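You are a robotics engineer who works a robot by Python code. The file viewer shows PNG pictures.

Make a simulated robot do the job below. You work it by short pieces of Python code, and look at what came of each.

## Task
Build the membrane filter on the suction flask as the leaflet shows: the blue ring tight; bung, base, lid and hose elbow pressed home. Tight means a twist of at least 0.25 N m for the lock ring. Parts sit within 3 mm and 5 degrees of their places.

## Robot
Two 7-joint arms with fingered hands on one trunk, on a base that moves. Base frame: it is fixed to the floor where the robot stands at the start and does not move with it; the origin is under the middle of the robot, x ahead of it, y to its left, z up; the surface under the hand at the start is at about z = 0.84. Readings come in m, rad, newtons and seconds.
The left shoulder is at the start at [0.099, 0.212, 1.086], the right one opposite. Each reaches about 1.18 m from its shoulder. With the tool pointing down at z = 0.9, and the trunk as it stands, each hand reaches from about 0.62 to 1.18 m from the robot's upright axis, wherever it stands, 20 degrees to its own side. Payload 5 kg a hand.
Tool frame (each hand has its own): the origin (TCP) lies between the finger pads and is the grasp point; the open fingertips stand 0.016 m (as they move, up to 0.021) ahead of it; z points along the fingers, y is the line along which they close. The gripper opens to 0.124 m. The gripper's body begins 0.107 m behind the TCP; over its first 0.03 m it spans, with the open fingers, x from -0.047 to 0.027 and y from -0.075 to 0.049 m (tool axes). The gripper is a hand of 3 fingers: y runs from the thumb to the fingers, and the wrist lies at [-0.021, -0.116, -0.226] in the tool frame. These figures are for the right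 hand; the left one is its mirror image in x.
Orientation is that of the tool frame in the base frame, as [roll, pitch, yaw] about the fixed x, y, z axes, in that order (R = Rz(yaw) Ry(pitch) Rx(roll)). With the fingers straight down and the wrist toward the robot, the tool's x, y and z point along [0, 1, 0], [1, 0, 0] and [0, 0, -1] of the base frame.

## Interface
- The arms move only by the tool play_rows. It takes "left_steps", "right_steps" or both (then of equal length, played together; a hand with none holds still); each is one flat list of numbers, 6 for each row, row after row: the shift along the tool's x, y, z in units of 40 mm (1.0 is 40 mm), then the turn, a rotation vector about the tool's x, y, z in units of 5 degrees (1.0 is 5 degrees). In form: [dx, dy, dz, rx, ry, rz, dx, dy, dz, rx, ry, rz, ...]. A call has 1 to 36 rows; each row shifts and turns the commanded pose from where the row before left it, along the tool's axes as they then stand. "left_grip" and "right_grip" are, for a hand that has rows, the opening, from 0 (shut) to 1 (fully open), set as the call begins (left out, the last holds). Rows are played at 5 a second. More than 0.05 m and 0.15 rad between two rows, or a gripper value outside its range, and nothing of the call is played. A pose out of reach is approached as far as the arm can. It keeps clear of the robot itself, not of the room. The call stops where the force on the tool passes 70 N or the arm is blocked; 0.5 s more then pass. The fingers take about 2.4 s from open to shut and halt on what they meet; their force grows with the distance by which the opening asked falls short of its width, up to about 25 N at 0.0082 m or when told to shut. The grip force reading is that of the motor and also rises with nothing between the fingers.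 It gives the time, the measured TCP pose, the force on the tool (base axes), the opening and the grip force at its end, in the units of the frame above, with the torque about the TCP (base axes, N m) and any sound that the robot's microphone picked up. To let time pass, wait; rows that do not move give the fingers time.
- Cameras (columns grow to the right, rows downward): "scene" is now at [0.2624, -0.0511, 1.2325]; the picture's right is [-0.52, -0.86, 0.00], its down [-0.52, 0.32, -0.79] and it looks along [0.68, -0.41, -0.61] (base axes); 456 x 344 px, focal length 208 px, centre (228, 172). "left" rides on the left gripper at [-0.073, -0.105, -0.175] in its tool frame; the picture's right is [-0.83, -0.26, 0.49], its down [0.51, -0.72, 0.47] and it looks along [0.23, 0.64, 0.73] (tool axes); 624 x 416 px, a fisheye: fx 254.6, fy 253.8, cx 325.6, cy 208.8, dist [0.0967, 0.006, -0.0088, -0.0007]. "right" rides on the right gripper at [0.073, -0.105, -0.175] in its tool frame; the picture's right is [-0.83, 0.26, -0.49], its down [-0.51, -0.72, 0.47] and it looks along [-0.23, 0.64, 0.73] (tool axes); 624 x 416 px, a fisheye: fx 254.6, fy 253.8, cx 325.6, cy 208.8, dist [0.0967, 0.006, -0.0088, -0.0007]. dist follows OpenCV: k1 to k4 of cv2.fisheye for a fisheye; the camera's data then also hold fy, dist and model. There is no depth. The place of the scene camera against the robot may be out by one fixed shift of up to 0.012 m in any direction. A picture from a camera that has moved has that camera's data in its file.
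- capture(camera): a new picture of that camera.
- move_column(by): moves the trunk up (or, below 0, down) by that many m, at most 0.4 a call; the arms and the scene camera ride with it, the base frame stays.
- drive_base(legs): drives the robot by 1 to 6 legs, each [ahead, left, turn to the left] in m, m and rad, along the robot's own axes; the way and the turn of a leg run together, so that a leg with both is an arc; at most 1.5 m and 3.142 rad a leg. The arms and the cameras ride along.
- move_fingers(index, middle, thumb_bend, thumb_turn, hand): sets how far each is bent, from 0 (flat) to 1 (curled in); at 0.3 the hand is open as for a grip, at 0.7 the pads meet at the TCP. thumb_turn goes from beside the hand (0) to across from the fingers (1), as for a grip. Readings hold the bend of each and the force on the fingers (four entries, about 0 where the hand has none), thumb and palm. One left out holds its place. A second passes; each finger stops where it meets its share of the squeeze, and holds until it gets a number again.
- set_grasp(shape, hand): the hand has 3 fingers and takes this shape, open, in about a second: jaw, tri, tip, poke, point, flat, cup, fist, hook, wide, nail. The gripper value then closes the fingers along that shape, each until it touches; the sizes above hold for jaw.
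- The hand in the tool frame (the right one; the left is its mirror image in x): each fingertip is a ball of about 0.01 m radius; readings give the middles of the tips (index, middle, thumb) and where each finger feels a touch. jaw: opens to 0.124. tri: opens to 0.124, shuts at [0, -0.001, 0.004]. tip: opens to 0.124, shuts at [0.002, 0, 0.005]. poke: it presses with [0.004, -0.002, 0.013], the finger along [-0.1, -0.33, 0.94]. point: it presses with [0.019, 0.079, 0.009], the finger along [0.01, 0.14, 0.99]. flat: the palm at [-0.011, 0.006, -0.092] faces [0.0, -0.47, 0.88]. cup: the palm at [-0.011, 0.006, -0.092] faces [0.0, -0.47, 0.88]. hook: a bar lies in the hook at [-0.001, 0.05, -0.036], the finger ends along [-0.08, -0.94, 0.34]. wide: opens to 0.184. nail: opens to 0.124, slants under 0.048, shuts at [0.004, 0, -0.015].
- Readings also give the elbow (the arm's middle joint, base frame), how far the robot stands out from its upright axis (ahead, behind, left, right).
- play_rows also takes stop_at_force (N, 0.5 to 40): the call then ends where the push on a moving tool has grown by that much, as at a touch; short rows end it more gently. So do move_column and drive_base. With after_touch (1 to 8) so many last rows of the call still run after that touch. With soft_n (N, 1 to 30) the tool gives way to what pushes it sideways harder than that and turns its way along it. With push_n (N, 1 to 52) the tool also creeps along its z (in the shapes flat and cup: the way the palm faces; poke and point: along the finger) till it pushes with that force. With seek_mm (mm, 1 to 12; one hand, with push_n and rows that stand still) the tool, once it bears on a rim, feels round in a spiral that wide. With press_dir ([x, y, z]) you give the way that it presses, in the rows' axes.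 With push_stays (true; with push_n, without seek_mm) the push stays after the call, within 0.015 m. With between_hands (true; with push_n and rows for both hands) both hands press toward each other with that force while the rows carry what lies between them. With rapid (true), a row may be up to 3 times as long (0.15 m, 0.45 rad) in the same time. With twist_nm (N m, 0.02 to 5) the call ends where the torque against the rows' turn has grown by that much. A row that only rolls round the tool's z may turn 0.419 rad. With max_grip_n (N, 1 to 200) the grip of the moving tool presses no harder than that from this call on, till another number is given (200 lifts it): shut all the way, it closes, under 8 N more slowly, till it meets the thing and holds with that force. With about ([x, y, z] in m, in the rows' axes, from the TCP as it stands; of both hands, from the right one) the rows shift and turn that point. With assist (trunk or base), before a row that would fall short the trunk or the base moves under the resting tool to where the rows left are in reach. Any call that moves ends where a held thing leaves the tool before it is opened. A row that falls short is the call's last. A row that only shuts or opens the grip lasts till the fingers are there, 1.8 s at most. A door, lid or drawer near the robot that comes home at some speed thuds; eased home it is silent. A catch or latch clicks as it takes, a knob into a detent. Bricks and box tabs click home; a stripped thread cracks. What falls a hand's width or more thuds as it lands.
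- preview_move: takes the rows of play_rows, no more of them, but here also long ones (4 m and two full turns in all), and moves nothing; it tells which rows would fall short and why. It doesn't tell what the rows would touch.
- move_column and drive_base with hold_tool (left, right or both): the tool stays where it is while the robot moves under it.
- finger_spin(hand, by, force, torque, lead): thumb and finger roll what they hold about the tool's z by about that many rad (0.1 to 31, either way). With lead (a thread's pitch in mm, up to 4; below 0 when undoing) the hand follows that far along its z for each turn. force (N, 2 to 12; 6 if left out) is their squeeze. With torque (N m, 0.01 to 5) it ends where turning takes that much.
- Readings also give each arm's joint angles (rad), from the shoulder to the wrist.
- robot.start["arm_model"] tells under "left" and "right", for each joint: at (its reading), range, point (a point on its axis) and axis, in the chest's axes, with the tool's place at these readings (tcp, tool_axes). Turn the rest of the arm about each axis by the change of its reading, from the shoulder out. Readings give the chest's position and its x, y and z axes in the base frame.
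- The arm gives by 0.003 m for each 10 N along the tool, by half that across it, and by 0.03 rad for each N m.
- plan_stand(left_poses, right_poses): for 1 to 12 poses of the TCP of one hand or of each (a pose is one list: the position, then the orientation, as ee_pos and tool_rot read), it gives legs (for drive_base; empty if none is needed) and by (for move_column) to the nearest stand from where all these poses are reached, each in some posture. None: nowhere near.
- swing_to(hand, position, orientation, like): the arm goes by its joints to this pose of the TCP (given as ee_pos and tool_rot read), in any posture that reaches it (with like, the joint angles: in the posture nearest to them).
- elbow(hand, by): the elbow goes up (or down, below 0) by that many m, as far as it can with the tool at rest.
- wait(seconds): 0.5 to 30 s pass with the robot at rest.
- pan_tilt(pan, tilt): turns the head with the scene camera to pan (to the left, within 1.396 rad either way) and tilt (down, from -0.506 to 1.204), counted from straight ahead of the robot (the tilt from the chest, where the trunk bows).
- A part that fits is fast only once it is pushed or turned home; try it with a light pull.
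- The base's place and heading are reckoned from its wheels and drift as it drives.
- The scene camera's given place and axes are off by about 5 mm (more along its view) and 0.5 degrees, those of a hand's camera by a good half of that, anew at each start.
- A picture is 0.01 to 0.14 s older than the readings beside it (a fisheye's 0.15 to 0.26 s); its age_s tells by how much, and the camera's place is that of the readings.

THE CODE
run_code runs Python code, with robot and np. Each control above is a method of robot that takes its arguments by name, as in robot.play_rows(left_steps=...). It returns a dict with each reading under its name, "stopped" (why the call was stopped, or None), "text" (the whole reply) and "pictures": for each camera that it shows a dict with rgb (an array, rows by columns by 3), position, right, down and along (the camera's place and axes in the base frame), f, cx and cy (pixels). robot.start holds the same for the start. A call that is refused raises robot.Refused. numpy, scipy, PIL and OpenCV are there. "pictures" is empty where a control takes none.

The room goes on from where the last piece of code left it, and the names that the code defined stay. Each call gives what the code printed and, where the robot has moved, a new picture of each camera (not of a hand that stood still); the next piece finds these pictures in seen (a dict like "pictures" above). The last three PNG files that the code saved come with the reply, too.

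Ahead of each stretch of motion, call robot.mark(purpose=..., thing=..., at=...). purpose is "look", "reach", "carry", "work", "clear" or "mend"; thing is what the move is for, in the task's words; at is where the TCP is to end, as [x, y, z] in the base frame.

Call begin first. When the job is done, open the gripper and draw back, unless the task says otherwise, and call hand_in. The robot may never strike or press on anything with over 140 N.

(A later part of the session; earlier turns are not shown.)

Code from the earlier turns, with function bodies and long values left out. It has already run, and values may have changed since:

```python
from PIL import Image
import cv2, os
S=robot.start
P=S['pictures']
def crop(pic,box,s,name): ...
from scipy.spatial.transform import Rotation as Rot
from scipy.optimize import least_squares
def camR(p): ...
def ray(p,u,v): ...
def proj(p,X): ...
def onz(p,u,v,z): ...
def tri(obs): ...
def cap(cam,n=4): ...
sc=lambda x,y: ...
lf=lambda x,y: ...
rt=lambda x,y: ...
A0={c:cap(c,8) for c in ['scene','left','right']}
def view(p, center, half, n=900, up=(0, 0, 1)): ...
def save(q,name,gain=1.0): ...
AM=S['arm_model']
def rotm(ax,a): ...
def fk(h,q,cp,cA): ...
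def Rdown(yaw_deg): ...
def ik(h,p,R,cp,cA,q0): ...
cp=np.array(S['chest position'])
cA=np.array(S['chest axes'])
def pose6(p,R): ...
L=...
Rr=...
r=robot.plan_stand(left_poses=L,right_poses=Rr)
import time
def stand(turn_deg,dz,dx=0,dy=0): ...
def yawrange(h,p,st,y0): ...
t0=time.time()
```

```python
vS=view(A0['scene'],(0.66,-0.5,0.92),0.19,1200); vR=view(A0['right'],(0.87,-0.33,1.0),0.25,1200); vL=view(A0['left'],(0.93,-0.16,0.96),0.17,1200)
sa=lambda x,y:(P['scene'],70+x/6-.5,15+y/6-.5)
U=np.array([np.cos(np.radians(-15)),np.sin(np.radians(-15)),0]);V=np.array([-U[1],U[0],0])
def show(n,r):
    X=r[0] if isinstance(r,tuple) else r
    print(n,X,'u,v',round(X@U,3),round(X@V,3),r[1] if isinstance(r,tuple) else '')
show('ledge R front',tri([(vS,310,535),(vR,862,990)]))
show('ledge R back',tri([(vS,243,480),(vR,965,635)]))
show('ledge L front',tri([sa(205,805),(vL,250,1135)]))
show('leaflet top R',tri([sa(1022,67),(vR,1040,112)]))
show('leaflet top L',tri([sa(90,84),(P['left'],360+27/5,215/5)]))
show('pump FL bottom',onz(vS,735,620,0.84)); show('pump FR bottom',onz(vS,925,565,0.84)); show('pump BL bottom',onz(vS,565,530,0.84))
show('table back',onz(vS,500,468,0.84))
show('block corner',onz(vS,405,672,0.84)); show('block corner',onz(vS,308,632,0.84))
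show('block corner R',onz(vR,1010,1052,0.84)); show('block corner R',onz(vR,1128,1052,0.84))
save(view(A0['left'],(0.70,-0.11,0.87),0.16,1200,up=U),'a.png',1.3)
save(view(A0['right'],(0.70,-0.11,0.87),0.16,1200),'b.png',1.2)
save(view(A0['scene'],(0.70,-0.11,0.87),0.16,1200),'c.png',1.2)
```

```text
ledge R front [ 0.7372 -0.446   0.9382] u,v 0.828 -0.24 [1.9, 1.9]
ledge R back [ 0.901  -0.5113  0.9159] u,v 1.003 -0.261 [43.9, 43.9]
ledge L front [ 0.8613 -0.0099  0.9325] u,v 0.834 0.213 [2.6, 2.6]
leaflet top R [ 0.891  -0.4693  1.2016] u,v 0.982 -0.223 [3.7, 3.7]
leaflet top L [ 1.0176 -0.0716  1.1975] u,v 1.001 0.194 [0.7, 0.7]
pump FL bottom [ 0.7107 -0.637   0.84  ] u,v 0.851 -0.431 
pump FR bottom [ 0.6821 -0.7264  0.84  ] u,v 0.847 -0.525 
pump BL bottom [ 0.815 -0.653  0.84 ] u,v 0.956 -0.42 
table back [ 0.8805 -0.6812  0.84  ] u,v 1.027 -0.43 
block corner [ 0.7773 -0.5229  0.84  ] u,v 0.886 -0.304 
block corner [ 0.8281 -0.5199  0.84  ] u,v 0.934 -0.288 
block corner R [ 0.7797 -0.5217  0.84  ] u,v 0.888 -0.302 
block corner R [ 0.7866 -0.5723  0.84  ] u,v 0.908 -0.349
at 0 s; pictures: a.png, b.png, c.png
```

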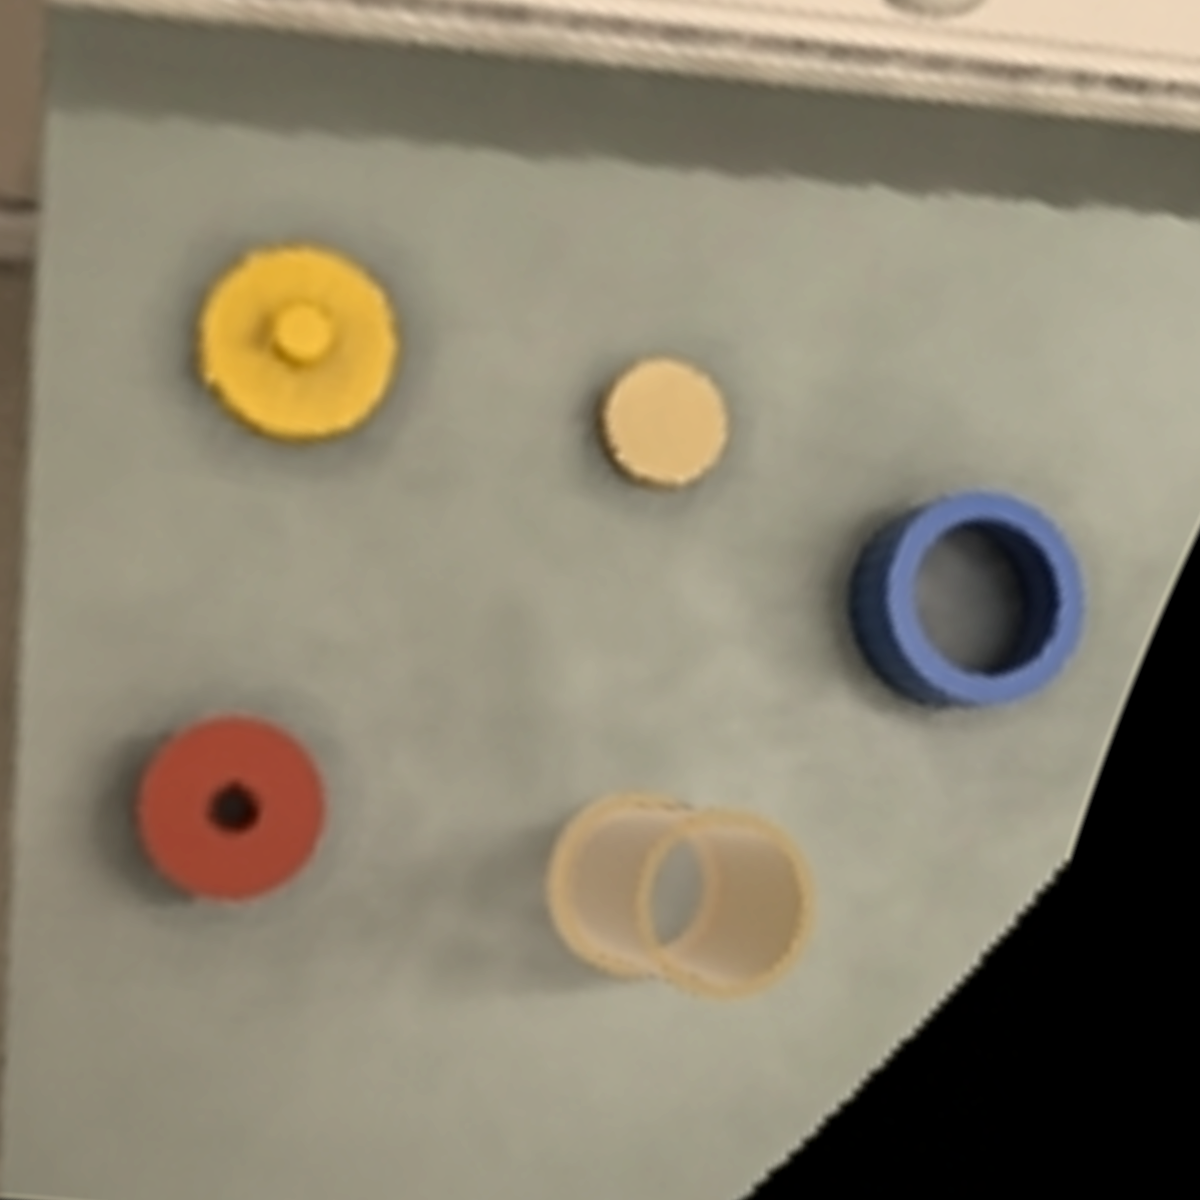

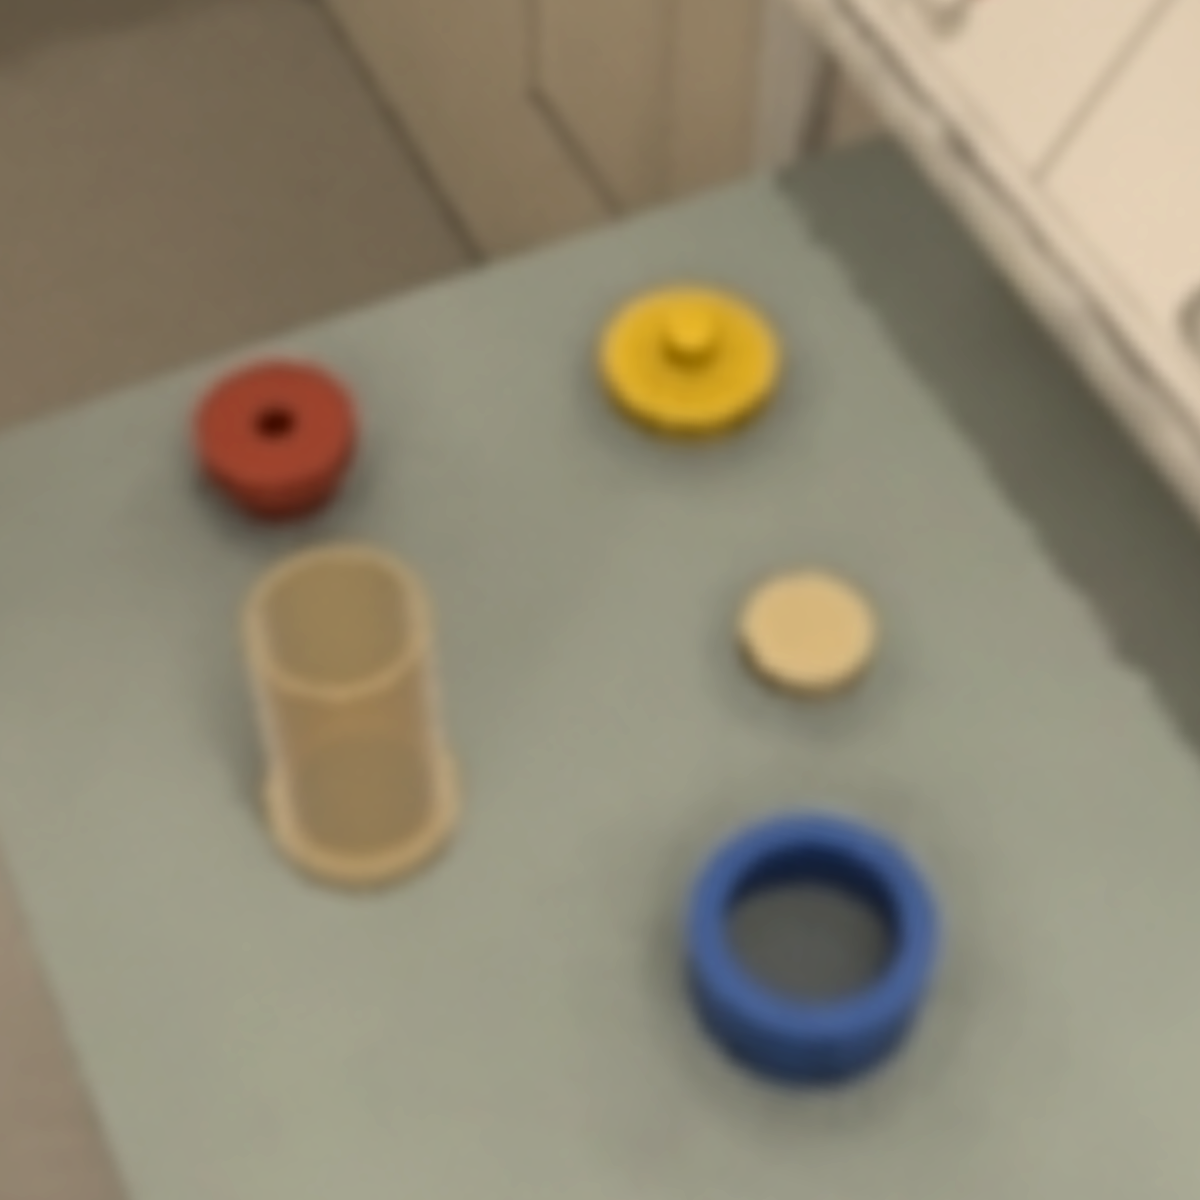

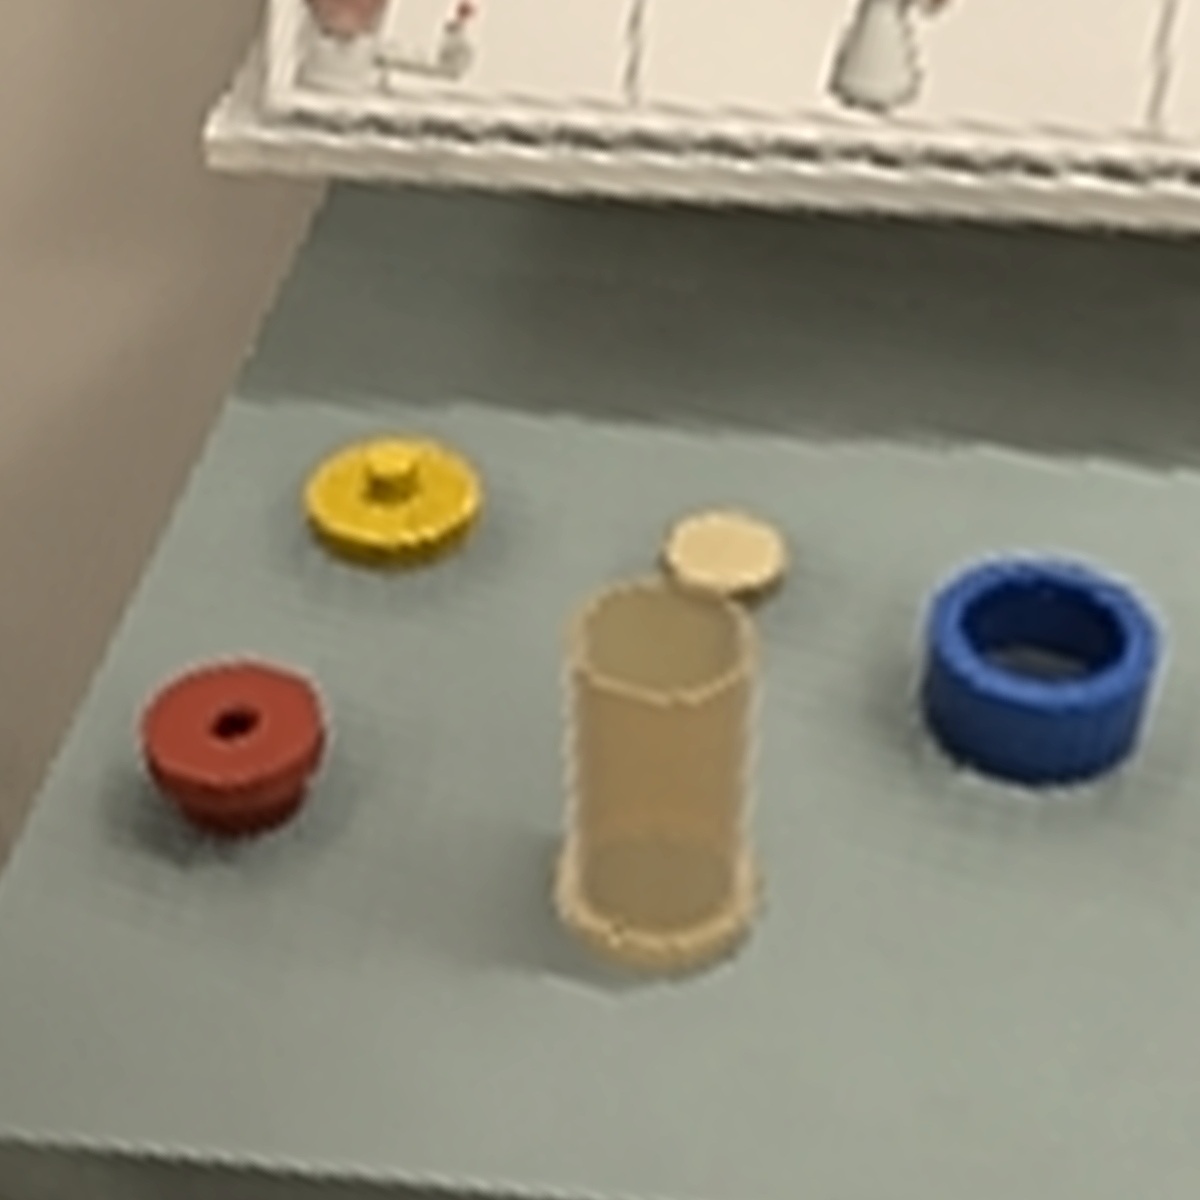

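```python
from scipy.ndimage import map_coordinates, gaussian_filter
def rays(p,uv):
    uv=np.asarray(uv,float).reshape(-1,2); R=camR(p)
    if p.get('model')=='fisheye':
        x=(uv[:,0]-p['cx'])/p['f']; y=(uv[:,1]-p['cy'])/p['fy']; td=np.hypot(x,y); k=p['dist']; t=td.copy()
        for _ in range(8):
            t-=(t*(1+k[0]*t**2+k[1]*t**4+k[2]*t**6+k[3]*t**8)-td)/(1+3*k[0]*t**2+5*k[1]*t**4+7*k[2]*t**6+9*k[3]*t**8)
        d=np.stack([np.sin(t)*x/td,np.sin(t)*y/td,np.cos(t)],1)
    else:
        d=np.stack([(uv[:,0]-p['cx'])/p['f'],(uv[:,1]-p['cy'])/p['f'],np.ones(len(uv))],1); d/=np.linalg.norm(d,axis=1)[:,None]
    return d@R.T
def sil(o,D,c,cyls):
    # signed distance (m, across the ray) of rays to union of vertical cylinders (r,z0,z1)
    best=np.full(len(D),1e9); hz=D[:,:2]/D[:,2:3]; hn=np.linalg.norm(hz,axis=1)
    zs=o[2]+((np.array(c)-o[:2])@hz.T)/np.maximum(hn**2,1e-12)
    for r,z0,z1 in cyls:
        z=np.clip(zs,z0,z1); q=o[:2]+hz*(z-o[2])[:,None]-c; n=np.linalg.norm(q,axis=1)
        ca=(q*hz).sum(1)/(n*hn+1e-12)
        sc_=1/np.sqrt(1+(ca*hn)**2)
        best=np.minimum(best,(n-r)*sc_)
    return best
def chroma(im,kind):
    im=im.astype(float); R,G,B=im[...,0],im[...,1],im[...,2]
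    return {'red':R-G,'yellow':(R+G)/2-B,'blue':B-R,'tan':R-B,'green':G-(R+B)/2,'orange':R-B,'lum':(R+G+B)/3}[kind]
def outline(p,center,half,kind,n=300,frac=0.5,loc=True):
    q=view(p,center,half,n); m=chroma(q['rgb'],kind)
    bg=np.median(np.r_[m[0],m[-1],m[:,0],m[:,-1]]); m=m-bg
    fg=np.percentile(m[n//4:3*n//4,n//4:3*n//4],90)
    msk=(m>0.25*fg).astype('uint8'); nl,lab=cv2.connectedComponents(msk)
    cnt=np.bincount(lab[n//3:2*n//3,n//3:2*n//3].ravel(),minlength=nl); cnt[0]=0
    cs,_=cv2.findContours((lab==cnt.argmax()).astype('uint8'),cv2.RETR_EXTERNAL,cv2.CHAIN_APPROX_NONE)
    c=max(cs,key=len)[:,0,:].astype(float)
    from scipy.ndimage import gaussian_filter1d
    cs_=gaussian_filter1d(c,6,axis=0,mode='wrap'); t=np.roll(cs_,-1,0)-np.roll(cs_,1,0); t/=np.linalg.norm(t,axis=1)[:,None]
    nr=np.stack([t[:,1],-t[:,0]],1)
    if ((cs_-cs_.mean(0))*nr).sum()<0: nr=-nr
    pxs=q['f']/p['f']; s=np.linspace(-2.5,2.5,41)*pxs; pts=[]
    for i in range(0,len(c),max(1,len(c)//70)):
        L=cs_[i]+s[:,None]*nr[i]; pr=map_coordinates(m,[L[:,1],L[:,0]],order=1,mode='nearest')
        g=np.maximum(-np.gradient(pr),0); g=np.maximum(g-0.5*g.max(),0)
        if g.sum()>0: pts.append(cs_[i]+nr[i]*(g@s)/g.sum())
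    pts=np.array(pts); return dict(o=np.array(p['position'],float),D=rays(q,pts),pts=pts,q=q)
def circ(c,r,z,n=90):
    a=np.linspace(0,2*np.pi,n); return np.stack([c[0]+r*np.cos(a),c[1]+r*np.sin(a),np.full(n,z)],1)
def draw(q,curves,pts=None,col=(0,255,0),gain=1.2):
    im=np.clip(q['rgb'].astype(float)*gain,0,255).astype('uint8').copy()
    for X in curves:
        uv=proj(q,X); cv2.polylines(im,[np.round(uv*16).astype('int32')],False,col,1,cv2.LINE_AA,4)
    if pts is not None:
        for u in pts: cv2.circle(im,(int(u[0]),int(u[1])),1,(255,255,255),-1)
    return im
parts={'bung':((0.6706,-0.0073,0.856),'red'),'lid':((0.7868,-0.0541,0.848),'yellow'),'disc':((0.7437,-0.1482,0.845),'tan'),'ring':((0.6732,-0.2202,0.856),'blue')}
OL={}
rows=[]
for cam in ['left','right','scene']:
    row=[]
    for n,(c,k) in parts.items():
        OL[cam,n]=outline(A0[cam],c,0.05,k); row.append(draw(OL[cam,n]['q'],[],OL[cam,n]['pts']))
    rows.append(np.hstack(row))
save(np.vstack(rows),'a.png')
```

```text
at 0 s; pictures: a.png
```

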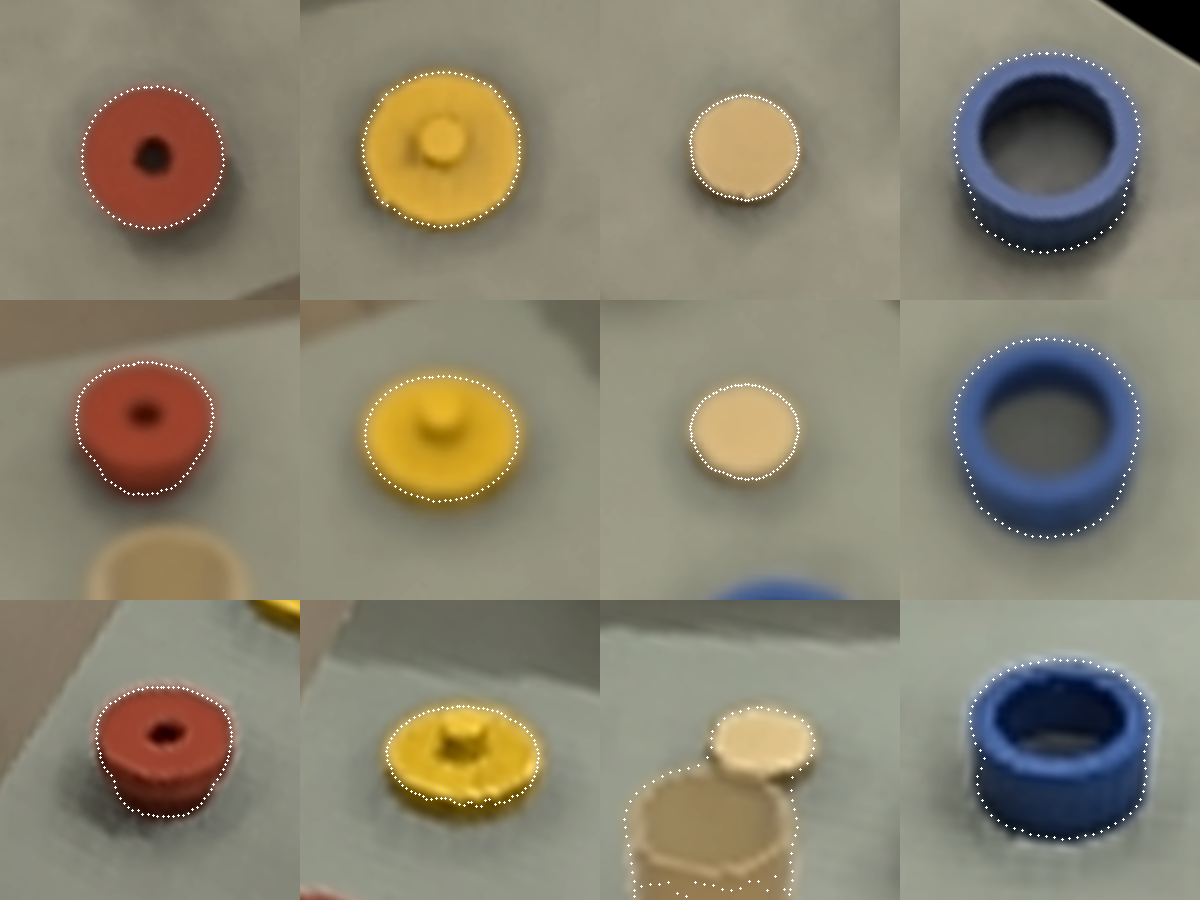

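```python
CAL={c:np.zeros(6) for c in ['left','right','scene']}
def cor(p,cam,x=None):
    x=CAL[cam] if x is None else x
    R=camR(p); R2=R@Rot.from_rotvec(x[3:]).as_matrix(); q=dict(p)
    q.update(position=np.array(p['position'])+R@x[:3],right=R2[:,0],down=R2[:,1],along=R2[:,2]); return q
class BA:
    def __init__(s): s.par={}; s.pri={}; s.obs=[]
    def add(s,n,v,sig=None):
        s.par[n]=np.atleast_1d(np.array(v,float))
        if sig is not None: s.pri[n]=(s.par[n].copy(),np.array(sig,float))
    def ob(s,name,cam,p,D,fn,sig):
        R=camR(p); s.obs.append((name,cam,np.array(p['position'],float),R,np.atleast_2d(D)@R,fn,sig))
    def res(s,par,split=False):
        out=[]; Rc={c:Rot.from_rotvec(par[c][3:]).as_matrix() for c in CAL}
        for name,cam,o,R,Dc,fn,sig in s.obs:
            out.append(fn(par,o+R@par[cam][:3],Dc@(R@Rc[cam]).T)/sig)
        if split: return out
        for n,(v,sg) in s.pri.items(): out.append((par[n]-v)/sg)
        return np.concatenate(out)
    def solve(s,verbose=True):
        ks=list(s.par); sz=np.cumsum([0]+[len(s.par[k]) for k in ks])
        un=lambda x:{k:x[sz[i]:sz[i+1]] for i,k in enumerate(ks)}
        r=least_squares(lambda x:s.res(un(x)),np.concatenate([s.par[k] for k in ks]),loss='soft_l1',x_scale=0.001,max_nfev=30,diff_step=None)
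        s.par=un(r.x.copy()); s.sd=un(np.sqrt(np.diag(np.linalg.pinv(r.jac.T@r.jac))))
        if verbose:
            for k in ks: print(k,s.par[k],'+-',(s.sd[k]*1000).round(1))
            print([(o[0],o[1],round(float(np.sqrt(np.mean(e**2))*o[6]*1000),2)) for o,e in zip(s.obs,s.res(s.par,True))])
def ptres(X,o,D):
    d=D[0]; e=X-o; e=e-d*(e@d); return e
B=BA()
for c in CAL: B.add(c,np.zeros(6),[.003]*3+[.005]*3 if c!='scene' else [.007]*3+[.009]*3)
B.add('tz',0.84,0.004)
B.add('bung',[.6706,-.0073,.0235,.030,.018,.012],[1,1,1,1,1,.004])  # x,y,R,H,r plug,flange thickness
B.add('lid',[.7868,-.0541,.026,.012],[1,1,1,1]); B.add('disc',[.7437,-.1482,.0175,.008],[1,1,1,1]); B.add('ring',[.6732,-.2202,.030,.032],[1,1,1,1])
fB=lambda P_,o,D:sil(o,D,P_['bung'][:2],[(P_['bung'][2],P_['tz'][0]+P_['bung'][3]-P_['bung'][5],P_['tz'][0]+P_['bung'][3]),(P_['bung'][4],P_['tz'][0],P_['tz'][0]+P_['bung'][3])])
def ftop(n): return lambda P_,o,D:sil(o,D,P_[n][:2],[(P_[n][2],P_['tz'][0]+P_[n][3]-.001,P_['tz'][0]+P_[n][3])])
def fcyl(n): return lambda P_,o,D:sil(o,D,P_[n][:2],[(P_[n][2],P_['tz'][0],P_['tz'][0]+P_[n][3])])
for cam in ['left','right','scene']:
    for n,fn in [('bung',fB),('lid',ftop('lid')),('disc',ftop('disc')),('ring',fcyl('ring'))]:
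        if (cam,n)==('scene','disc'): continue
        B.ob(n,cam,A0[cam],OL[cam,n]['D'],fn,0.002 if cam!='scene' else 0.003)
def addpt(n,obs,sig=0.001):
    if n not in B.par: B.add(n,tri([(p,u,v) for c,(p,u,v) in obs])[0])
    for c,(p,u,v) in obs:
        B.ob(n,c,A0[c] if np.allclose(p['position'],A0[c]['position'],atol=.002) else p,ray(p,u,v)[1],lambda P_,o,D,n=n:ptres(P_[n],o,D),sig*(1.5 if c=='scene' else 1))
addpt('screwR',[('scene',(vS,706,890)),('right',rt(502,622))])
addpt('elbowtop',[('scene',(vS,1085,895)),('right',rt(492,980))])
addpt('basetop',[('scene',(vS,393,445)),('right',(vR,1100,895))])
addpt('niptop',[('scene',(vS,707,487)),('right',rt(640,535))])
addpt('leafTR',[('scene',sa(1022,67)),('right',(vR,1040,112))],.002)
addpt('leafTL',[('scene',sa(90,84)),('left',(P['left'],360+27/5-.5,215/5-.5))],.002)
addpt('fromabove',[('scene',sa(903,607)),('right',(vR,594,764))])
B.solve()
```

```text
left [ 0.001   0.0004  0.0014 -0.0019  0.0003 -0.006 ] +- [2.9 2.7 2.4 4.8 4.2 4.8]
right [ 0.0002  0.0005  0.0003 -0.0031  0.0046 -0.001 ] +- [2.7 2.6 2.5 4.6 4.6 3.7]
scene [-0.0038 -0.0024 -0.0074 -0.0025  0.0008  0.0019] +- [3.8 4.  3.3 6.1 5.5 4.2]
tz [0.842] +- [3.8]
bung [ 0.672  -0.0061  0.0227  0.025   0.015   0.0059] +- [3.1 3.1 0.3 1.3 0.8 1.5]
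lid [ 0.7884 -0.0535  0.0262  0.0068] +- [3.5 3.1 0.3 1.2]
disc [ 0.7459 -0.1485  0.018   0.0073] +- [3.3 2.9 0.2 1.1]
ring [ 0.6755 -0.2208  0.0293  0.0294] +- [3.1 2.8 0.3 1.3]
screwR [ 0.5991 -0.4786  0.8488] +- [3.4 3.7 4.9]
elbowtop [ 0.4878 -0.5126  0.8811] +- [3.3 3.9 4.7]
basetop [ 0.8094 -0.5489  0.9166] +- [5.  4.5 5.1]
niptop [ 0.6011 -0.4786  0.9862] +- [3.2 3.5 4.1]
leafTR [ 0.8929 -0.4703  1.2035] +- [8.4 4.4 3.9]
leafTL [ 1.0035 -0.067   1.2033] +- [10.9  3.8  4.3]
fromabove [ 0.7943 -0.3413  0.9836] +- [4.1 3.  3.9]
[('bung', 'left', 0.23), ('lid', 'left', 0.22), ('disc', 'left', 0.2), ('ring', 'left', 0.68), ('bung', 'right', 0.41), ('lid', 'right', 0.66), ('disc', 'right', 0.43), ('ring', 'right', 0.68), ('bung', 'scene', 0.53), ('lid', 'scene', 0.75), ('ring', 'scene', 0.68), ('screwR', 'scene', 0.26), ('screwR', 'right', 0.12), ('elbowtop', 'scene', 0.13), ('elbowtop', 'right', 0.06), ('basetop', 'scene', 0.27), ('basetop', 'right', 0.12), ('niptop', 'scene', 0.52), ('niptop', 'right', 0.22), ('leafTR', 'scene', 0.39), ('leafTR', 'right', 0.17), ('leafTL', 'scene', 0.43), ('leafTL', 'left', 0.19), ('fromabove', 'scene', 0.5), ('fromabove', 'right', 0.21)]
at 0 s; pictures: none, as the robot has not moved
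```

```python
for c in CAL: CAL[c]=B.par[c].copy()
last=S
def upd(r,pr=True,hands=('left','right')):
    global last
    if 'left_ee_pos' in r or 'right_ee_pos' in r:
        last={**last,**r}
    if pr:
        print('stopped:',r.get('stopped'),'t',r.get('time_s'))
        for h in hands:
            if h+'_ee_pos' in r:
                p,R=pose(h); print(' ',h,p,'head %.1f tilt %.2f'%(np.degrees(np.arctan2(R[1,1],R[0,1])),np.degrees(np.arccos(min(1,-R[2,2])))),'F',r[h+'_ft_force'],'T',r[h+'_ft_torque'],'w',r[h+'_gripper_width'],'g',r[h+'_grasp_force'])
        std=('time_s','left_','right_','trunk travel','robot x','stands out','chest ','head pan')
        ex=[l for l in r['text'].split('\n') if l.strip() and not l.startswith(std)]
        if ex: print('  |',' | '.join(ex))
    return r
def pose(h): return np.array(last[h+'_ee_pos'],float),Rot.from_euler('xyz',last[h+'_tool_rot']).as_matrix()
def torows(p0,R0,poses):
    out=[]
    for p,R in poses:
        out+=list(R0.T@(np.array(p)-p0)/0.04)+list(Rot.from_matrix(R0.T@R).as_rotvec()/np.radians(5)); p0,R0=np.array(p),R
    return [round(float(x),5) for x in out]
from scipy.spatial.transform import Slerp
def curve(p0,R0,via,R1,n=None,step=0.04,rstep=0.12,blend=0.05,ease=True,rspan=(0,1)):
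    # rounded polyline through via, with the turn spread over the way
    W=[np.array(p0,float)]+[np.array(v,float) for v in via]; pts=[W[0]]
    for i in range(1,len(W)-1):
        a,b,c=W[i-1],W[i],W[i+1]; la,lc=np.linalg.norm(a-b),np.linalg.norm(c-b)
        s=b+(a-b)/la*min(blend,la*.5); e=b+(c-b)/lc*min(blend,lc*.5)
        for t in np.linspace(0,1,12): pts.append((1-t)**2*s+2*t*(1-t)*b+t*t*e)
    pts.append(W[-1]); pts=np.array(pts); d=np.r_[0,np.cumsum(np.linalg.norm(np.diff(pts,axis=0),axis=1))]+np.arange(len(pts))*1e-9
    rv=Rot.from_matrix(R0.T@R1).as_rotvec(); ang=np.linalg.norm(rv)
    need=max(d[-1]/step,ang/rstep/(rspan[1]-rspan[0]))
    if n is None: n=max(1,int(np.ceil(need))+(2 if ease and need>1.5 else 0))
    w=np.ones(n)
    if ease and n>=4: w[0]=w[-1]=.35; w[1]=w[-2]=.75
    s=np.cumsum(w)/w.sum()
    return [(np.array([np.interp(t*d[-1],d,pts[:,k]) for k in range(3)]),R0@Rot.from_rotvec(rv*np.clip((t-rspan[0])/(rspan[1]-rspan[0]),0,1)).as_matrix()) for t in s]
def plan(spec):
    cs={h:curve(*pose(h),s['via'],s['R'],**s.get('kw',{})) for h,s in spec.items()}
    n=max(len(c) for c in cs.values())
    for h,s in spec.items():
        if len(cs[h])<n: cs[h]=curve(*pose(h),s['via'],s['R'],**{**s.get('kw',{}),'n':n})
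    return {h+'_steps':torows(*pose(h),c) for h,c in cs.items()}
def go(h,via,R=None,grip=None,kw={},prev=False,**opt):
    R=pose(h)[1] if R is None else R
    a=plan({h:dict(via=via,R=R,kw=kw)})
    if prev: print(robot.preview_move(**a)['text']); return
    if grip is not None: a[h+'_grip']=grip
    return upd(robot.play_rows(**a,**opt),hands=(h,))
robot.mark(purpose='reach',thing='bung',at=[0.672,-0.006,0.87])
r=upd(robot.move_column(by=0.12,hold_tool='both')); print(r['text'])
go('left',[(0.672,-0.006,0.95),(0.672,-0.006,0.86)],Rdown(-30),prev=True)
```

```text
stopped: None t 2.5
  left [0.7913 0.0839 1.1618] head 0.1 tilt 0.03 F [0.3, -0.5, 0.1] T [-0.02, -0.02, -0.01] w 0.1234 g 0.0
  right [ 0.5663 -0.4596  1.1958] head 0.1 tilt 0.18 F [-0.5, 0.1, 0.1] T [-0.01, 0.01, -0.01] w 0.1236 g 0.1
time_s: 2.5
left_ee_pos: [0.7913, 0.0839, 1.1618]
left_tool_rot: [3.141, 0.0, 1.572]
left_ft_force: [0.3, -0.5, 0.1]
left_ft_torque: [-0.02, -0.02, -0.01]
left_gripper_width: 0.1234
left_grasp_force: 0.0
left_shape: jaw
left_bend: [0.3, 0.3, 0.3, 0.97]
left_finger forces: [0.0, 0.0, 0.0, 0.1, 0.1, 0.0]
left_fingertips: [[-0.0088, 0.0709, 0.0038], [0.0156, 0.0713, 0.0049], [-0.0012, -0.0722, 0.0015]]
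left_joint angles: [1.868, 0.504, -0.838, 1.785, 0.862, -1.869, 0.883]
left_elbow: [0.5075, 0.4209, 1.126]
right_ee_pos: [0.5663, -0.4596, 1.1958]
right_tool_rot: [3.141, -0.003, 1.572]
right_ft_force: [-0.5, 0.1, 0.1]
right_ft_torque: [-0.01, 0.01, -0.01]
right_gripper_width: 0.1236
right_grasp_force: 0.1
right_shape: jaw
right_bend: [0.3, 0.3, 0.3, 0.97]
right_finger forces: [0.0, 0.0, 0.1, 0.1, 0.1, 0.0]
right_fingertips: [[0.0093, 0.0705, 0.0046], [-0.0156, 0.0718, 0.0045], [0.0008, -0.0719, 0.0016]]
right_joint angles: [0.759, 1.621, 0.276, 2.129, 1.536, -1.431, 0.579]
right_elbow: [0.1091, -0.6867, 1.2392]
trunk travel left (down, up): [-0.395, 0.168]
robot x, y, heading: [0.0004, -0.0009, -0.001]
stands out: [0.886, 0.273, 0.513, 0.771]
chest position: [0.0623, -0.0005, 1.2089]
chest axes: [[0.8653, 0.0, -0.5012], [0.0, 1.0, 0.0], [0.5012, 0.0, 0.8653]]
head pan, tilt: [-0.543, 0.658]
every row is in reach
left fingertips at the last pose, as now bent (base frame): [[0.728, -0.049, 0.857], [0.741, -0.028, 0.856], [0.609, 0.031, 0.859]]
at 2 s; pictures: scene
```

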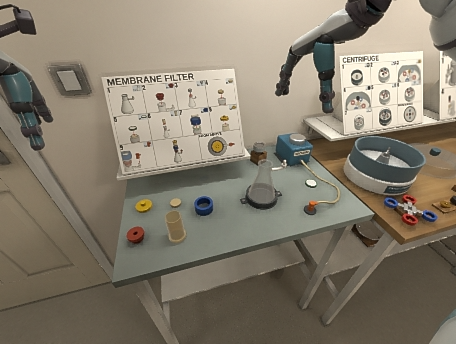

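```python
S1=cap('scene',4)
robot.mark(purpose='reach',thing='bung (left hand), base (right hand)',at=[0.672,-0.006,0.93])
a=plan({'left':dict(via=[(0.69,0.01,1.02),(0.672,-0.006,0.935)],R=Rdown(-26)),'right':dict(via=[(0.644,-0.633,1.0)],R=Rdown(20))})
print(robot.preview_move(**a)['text'])
r=upd(robot.play_rows(**a,left_grip=0.56,right_grip=0.56))
print(r['left_fingertips'],r['right_fingertips'],r['chest position'],r['left_joint angles'],r['right_joint angles'])
```

```text
every row is in reach
left fingertips at the last pose, as now bent (base frame): [[0.731, -0.044, 0.932], [0.743, -0.022, 0.931], [0.606, 0.026, 0.934]]
right fingertips at the last pose, as now bent (base frame): [[0.708, -0.6, 0.998], [0.718, -0.623, 0.997], [0.577, -0.657, 1.0]]
stopped: None t 4.7
  left [ 0.6719 -0.0069  0.9352] head -25.9 tilt 0.25 F [-1.0, 0.2, 0.4] T [0.01, -0.02, -0.02] w 0.0687 g 0.0
  right [ 0.6462 -0.6331  0.9997] head 20.1 tilt 0.23 F [-0.4, -0.4, -0.5] T [-0.05, 0.03, -0.01] w 0.0687 g 0.1
  | left joints allow a turn about the tool's z of: [3.84, -2.443] | right joints allow a turn about the tool's z of: [1.745, -2.618]
[[-0.0083, 0.044, 0.0048], [0.016, 0.0438, 0.0056], [0.0004, -0.0449, 0.0038]] [[0.008, 0.0446, 0.0056], [-0.0143, 0.0443, 0.0056], [-0.0003, -0.0448, 0.0036]] [0.0621, -0.0006, 1.2096] [1.534, 0.585, -1.012, 2.1, 0.78, -1.529, 0.773] [0.674, 1.23, 0.25, 1.672, 1.452, -1.379, -0.309]
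at 5 s; pictures: scene, right, left
```

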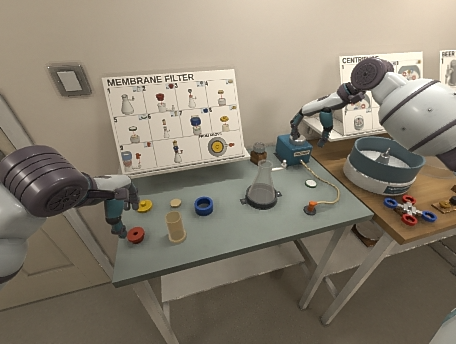

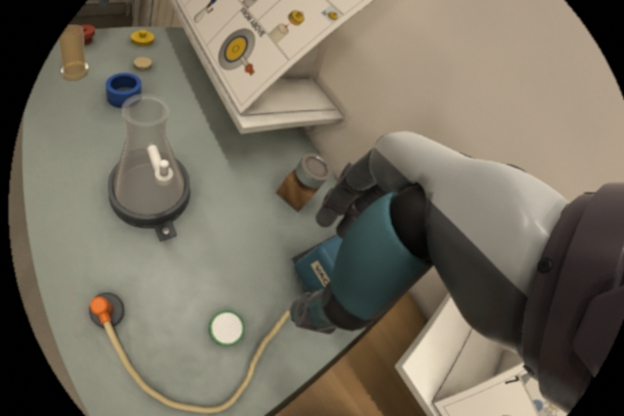

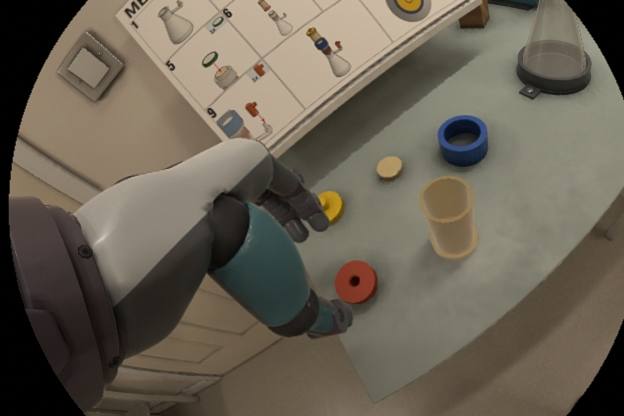

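```python
A1={c:cap(c,6) for c in ['scene','left','right']}
rows=[]
for cam,pp,n,k in [('left',A1['left'],'bung','red'),('left',A1['left'],'disc','tan'),('left',A1['left'],'ring','blue'),('right',A1['right'],'ring','blue')]:
    o=outline(pp,parts[n][0],0.05,k); OL[cam+'1',n]=o; rows.append(draw(o['q'],[],o['pts']))
w1=view(A1['right'],(0.61,-0.44,0.96),0.07,600); w2=view(A1['right'],(0.807,-0.547,0.89),0.06,600)
save(np.vstack([np.hstack([w1['rgb'],w2['rgb']]),np.hstack(rows)]),'a.png',1.15)
w3=view(A1['right'],(0.58,-0.625,0.845),0.04,600,up=U); w4=view(A1['right'],(0.488,-0.512,0.865),0.04,600)
w5=view(A1['left'],(0.622,-0.109,0.885),0.06,600); w6=view(A1['left'],(0.672,-0.006,0.86),0.04,600)
save(np.vstack([np.hstack([w3['rgb'],w4['rgb']]),np.hstack([w5['rgb'],w6['rgb']])]),'b.png',1.15)
```

```text
at 5 s; pictures: a.png, b.png
```

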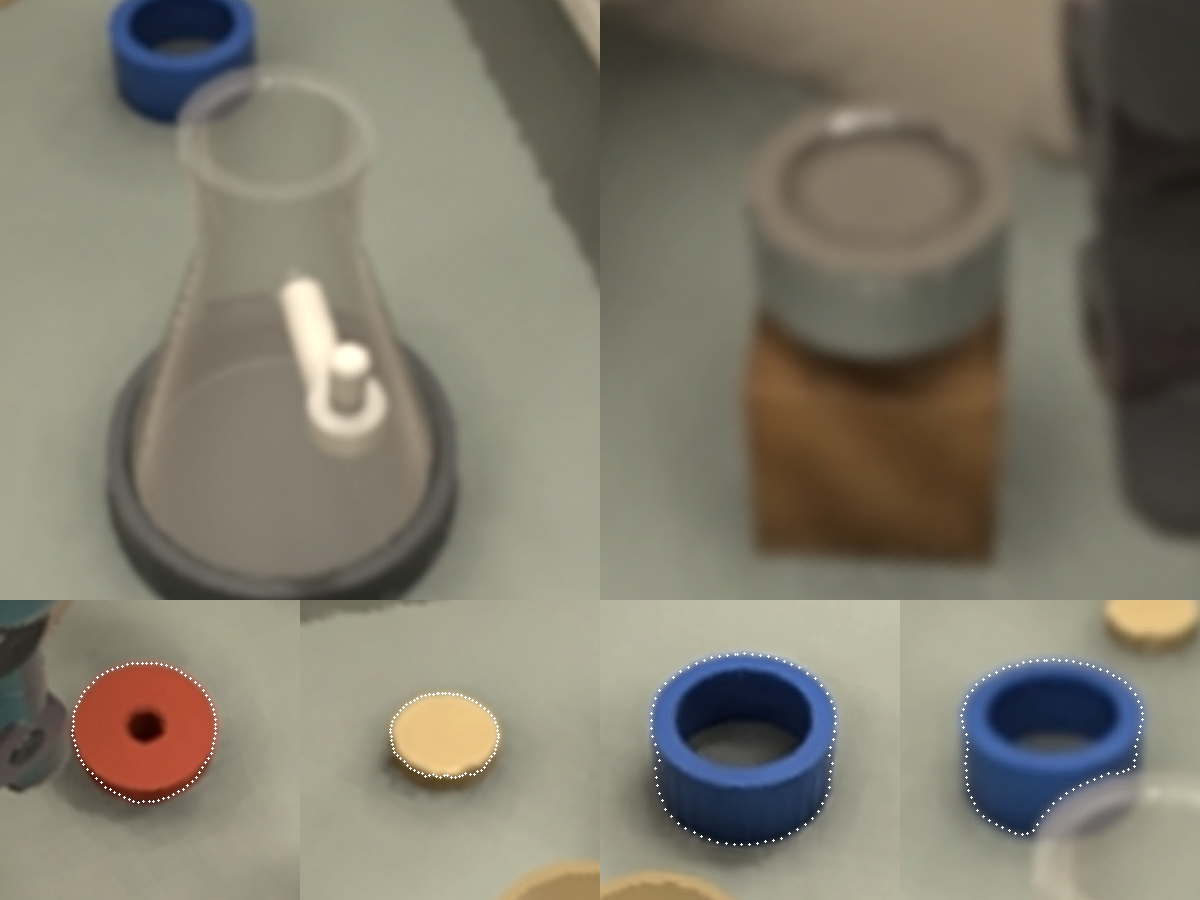

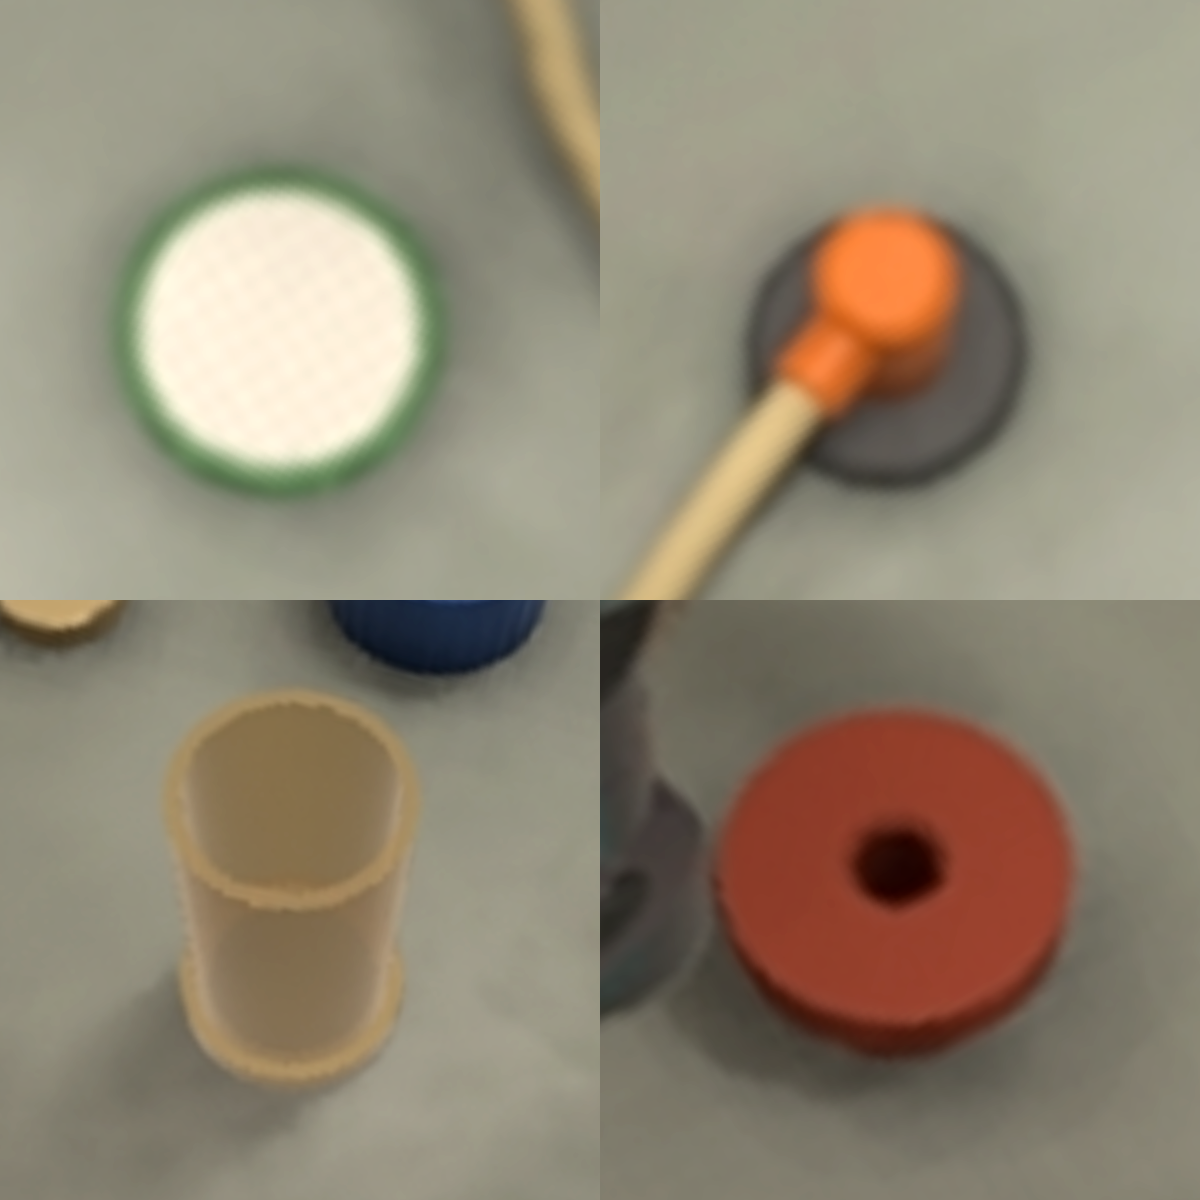

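```python
def cedge(p,cam,c,r,z,kind='lum',mode='fall',w=0.003,arc=(0,360),n=48,ming=0.0,it=2):
    # arc in degrees, 0 = side nearest the camera, positive to the picture's right
    pc=cor(p,cam); m=chroma(p['rgb'],kind) if isinstance(kind,str) else kind
    a0=np.arctan2(pc['position'][1]-c[1],pc['position'][0]-c[0]); uvs=[]
    arcs=arc if isinstance(arc,list) else [arc]
    for ar in arcs:
      for a in np.radians(np.arange(ar[0],ar[1],360/n))+a0:
        X=lambda a:np.array([c[0]+r*np.cos(a),c[1]+r*np.sin(a),z])
        u0=proj(pc,X(a)); t=proj(pc,X(a+.01))-u0; t/=np.linalg.norm(t); nr=np.array([t[1],-t[0]])
        if nr@(u0-proj(pc,np.array([c[0],c[1],z])))<0: nr=-nr
        pw=w*p['f']/np.linalg.norm(X(a)-pc['position']); s=np.linspace(-pw,pw,41)
        pr=np.mean([map_coordinates(m,(u0+s[:,None]*nr+k*t)[:,::-1].T,order=3,mode='nearest',prefilter=False) for k in (-.7,0,.7)],0)
        g={'fall':lambda:-np.gradient(pr),'rise':lambda:np.gradient(pr),'ridge':lambda:pr-np.linspace(pr[0],pr[-1],41),'valley':lambda:np.linspace(pr[0],pr[-1],41)-pr}[mode]()
        i=g.argmax()
        if i<2 or i>38 or g[i]<=ming: continue
        lo=i;hi=i
        while lo>0 and g[lo-1]>.7*g[i]: lo-=1
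        while hi<40 and g[hi+1]>.7*g[i]: hi+=1
        ww=g[lo:hi+1]-.7*g[i]; uvs.append(u0+nr*(ww@s[lo:hi+1])/ww.sum())
    return np.array(uvs)
def cres(o,D,c,r,z): return sil(o,D,np.array(c[:2]),[(r,z,z)])
def panel(p,cam,center,half,curves=[],uvs=None,n=400,gain=1.2,up=(0,0,1)):
    pc=cor(p,cam); q=view(pc,center,half,n,up); pts=None
    if uvs is not None and len(uvs): pts=proj(q,pc['position']+rays(pc,uvs)*.3)
    return draw(q,curves,pts,gain=gain)
def grid(ims,cols,name='a.png'):
    while len(ims)%cols: ims=ims+[np.zeros_like(ims[0])]
    save(np.vstack([np.hstack(ims[i:i+cols]) for i in range(0,len(ims),cols)]),name)
B.ob('bung','left',A1['left'],OL['left1','bung']['D'],fB,0.001)
B.ob('disc','left',A1['left'],OL['left1','disc']['D'],ftop('disc'),0.0015)
B.ob('ring','left',A1['left'],OL['left1','ring']['D'],fcyl('ring'),0.0015)
o=OL['right1','ring']; k=o['pts'][:,1]<150; B.ob('ring','right',A1['right'],o['D'][k],fcyl('ring'),0.002)
def addp(n,cam,p,q,u,v,sig=0.0007): B.ob(n,cam,p,ray(q,u,v)[1],lambda P_,o,D,n=n:ptres(P_[n],o,D),sig)
addp('niptop','right',A1['right'],w1,349,358); addp('basetop','right',A1['right'],w2,281,187); addp('elbowtop','right',A1['right'],w4,286,274)
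B.solve()
for c in CAL: CAL[c]=B.par[c].copy()
print(tri([(cor(A0['right'],'right'),*rt(452,365)[1:]),(cor(A1['right'],'right'),*proj(A1['right'],onz(w1,277,135,0.99)))]))
```

```text
left [ 0.0001 -0.0006  0.0029  0.0017  0.0014 -0.0086] +- [1.6 1.9 2.  3.3 3.1 1.8]
right [ 0.0028  0.0008  0.0002 -0.0012  0.007  -0.0007] +- [2.3 2.2 2.4 2.7 3.8 2.1]
scene [-0.0047 -0.0004 -0.0075  0.0036  0.0031  0.0026] +- [3.4 3.5 2.1 5.2 5.2 2.9]
tz [0.8403] +- [2.2]
bung [ 0.6752 -0.0071  0.0229  0.0259  0.0158  0.0066] +- [1.5 1.3 0.2 1.  0.5 1.2]
lid [ 0.7921 -0.0548  0.0263  0.0077] +- [1.6 1.4 0.2 1. ]
disc [ 0.7495 -0.1501  0.0181  0.0083] +- [1.5 1.5 0.1 0.8]
ring [ 0.6788 -0.2226  0.0295  0.0296] +- [1.4 1.5 0.2 0.8]
screwR [ 0.6016 -0.482   0.8481] +- [2.2 2.  3.5]
elbowtop [ 0.4896 -0.5169  0.8789] +- [2.  1.7 2.8]
basetop [ 0.8076 -0.5488  0.9229] +- [2.5 1.7 3. ]
niptop [ 0.603  -0.4814  0.987 ] +- [1.9 1.7 2.5]
leafTR [ 0.8946 -0.4729  1.206 ] +- [7.4 3.2 3.6]
leafTL [ 1.0048 -0.0669  1.2049] +- [9.7 2.7 4.1]
fromabove [ 0.7974 -0.3439  0.984 ] +- [2.8 1.8 3.1]
[('bung', 'left', 0.14), ('lid', 'left', 0.22), ('disc', 'left', 0.23), ('ring', 'left', 0.69), ('bung', 'right', 0.74), ('lid', 'right', 0.67), ('disc', 'right', 0.46), ('ring', 'right', 0.7), ('bung', 'scene', 0.55), ('lid', 'scene', 0.76), ('ring', 'scene', 0.74), ('screwR', 'scene', 0.39), ('screwR', 'right', 0.17), ('elbowtop', 'scene', 0.32), ('elbowtop', 'right', 0.28), ('basetop', 'scene', 1.48), ('basetop', 'right', 0.82), ('niptop', 'scene', 0.41), ('niptop', 'right', 0.33), ('leafTR', 'scene', 0.09), ('leafTR', 'right', 0.04), ('leafTL', 'scene', 0.07), ('leafTL', 'left', 0.03), ('fromabove', 'scene', 0.56), ('fromabove', 'right', 0.24), ('bung', 'left', 0.31), ('disc', 'left', 0.36), ('ring', 'left',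 0.36), ('ring', 'right', 0.48), ('niptop', 'right', 0.1), ('basetop', 'right', 0.22), ('elbowtop', 'right', 0.14)]
(array([ 0.6211, -0.4169,  0.9867]), [0.1, 0.1])
at 5 s; pictures: none, as the robot has not moved
```

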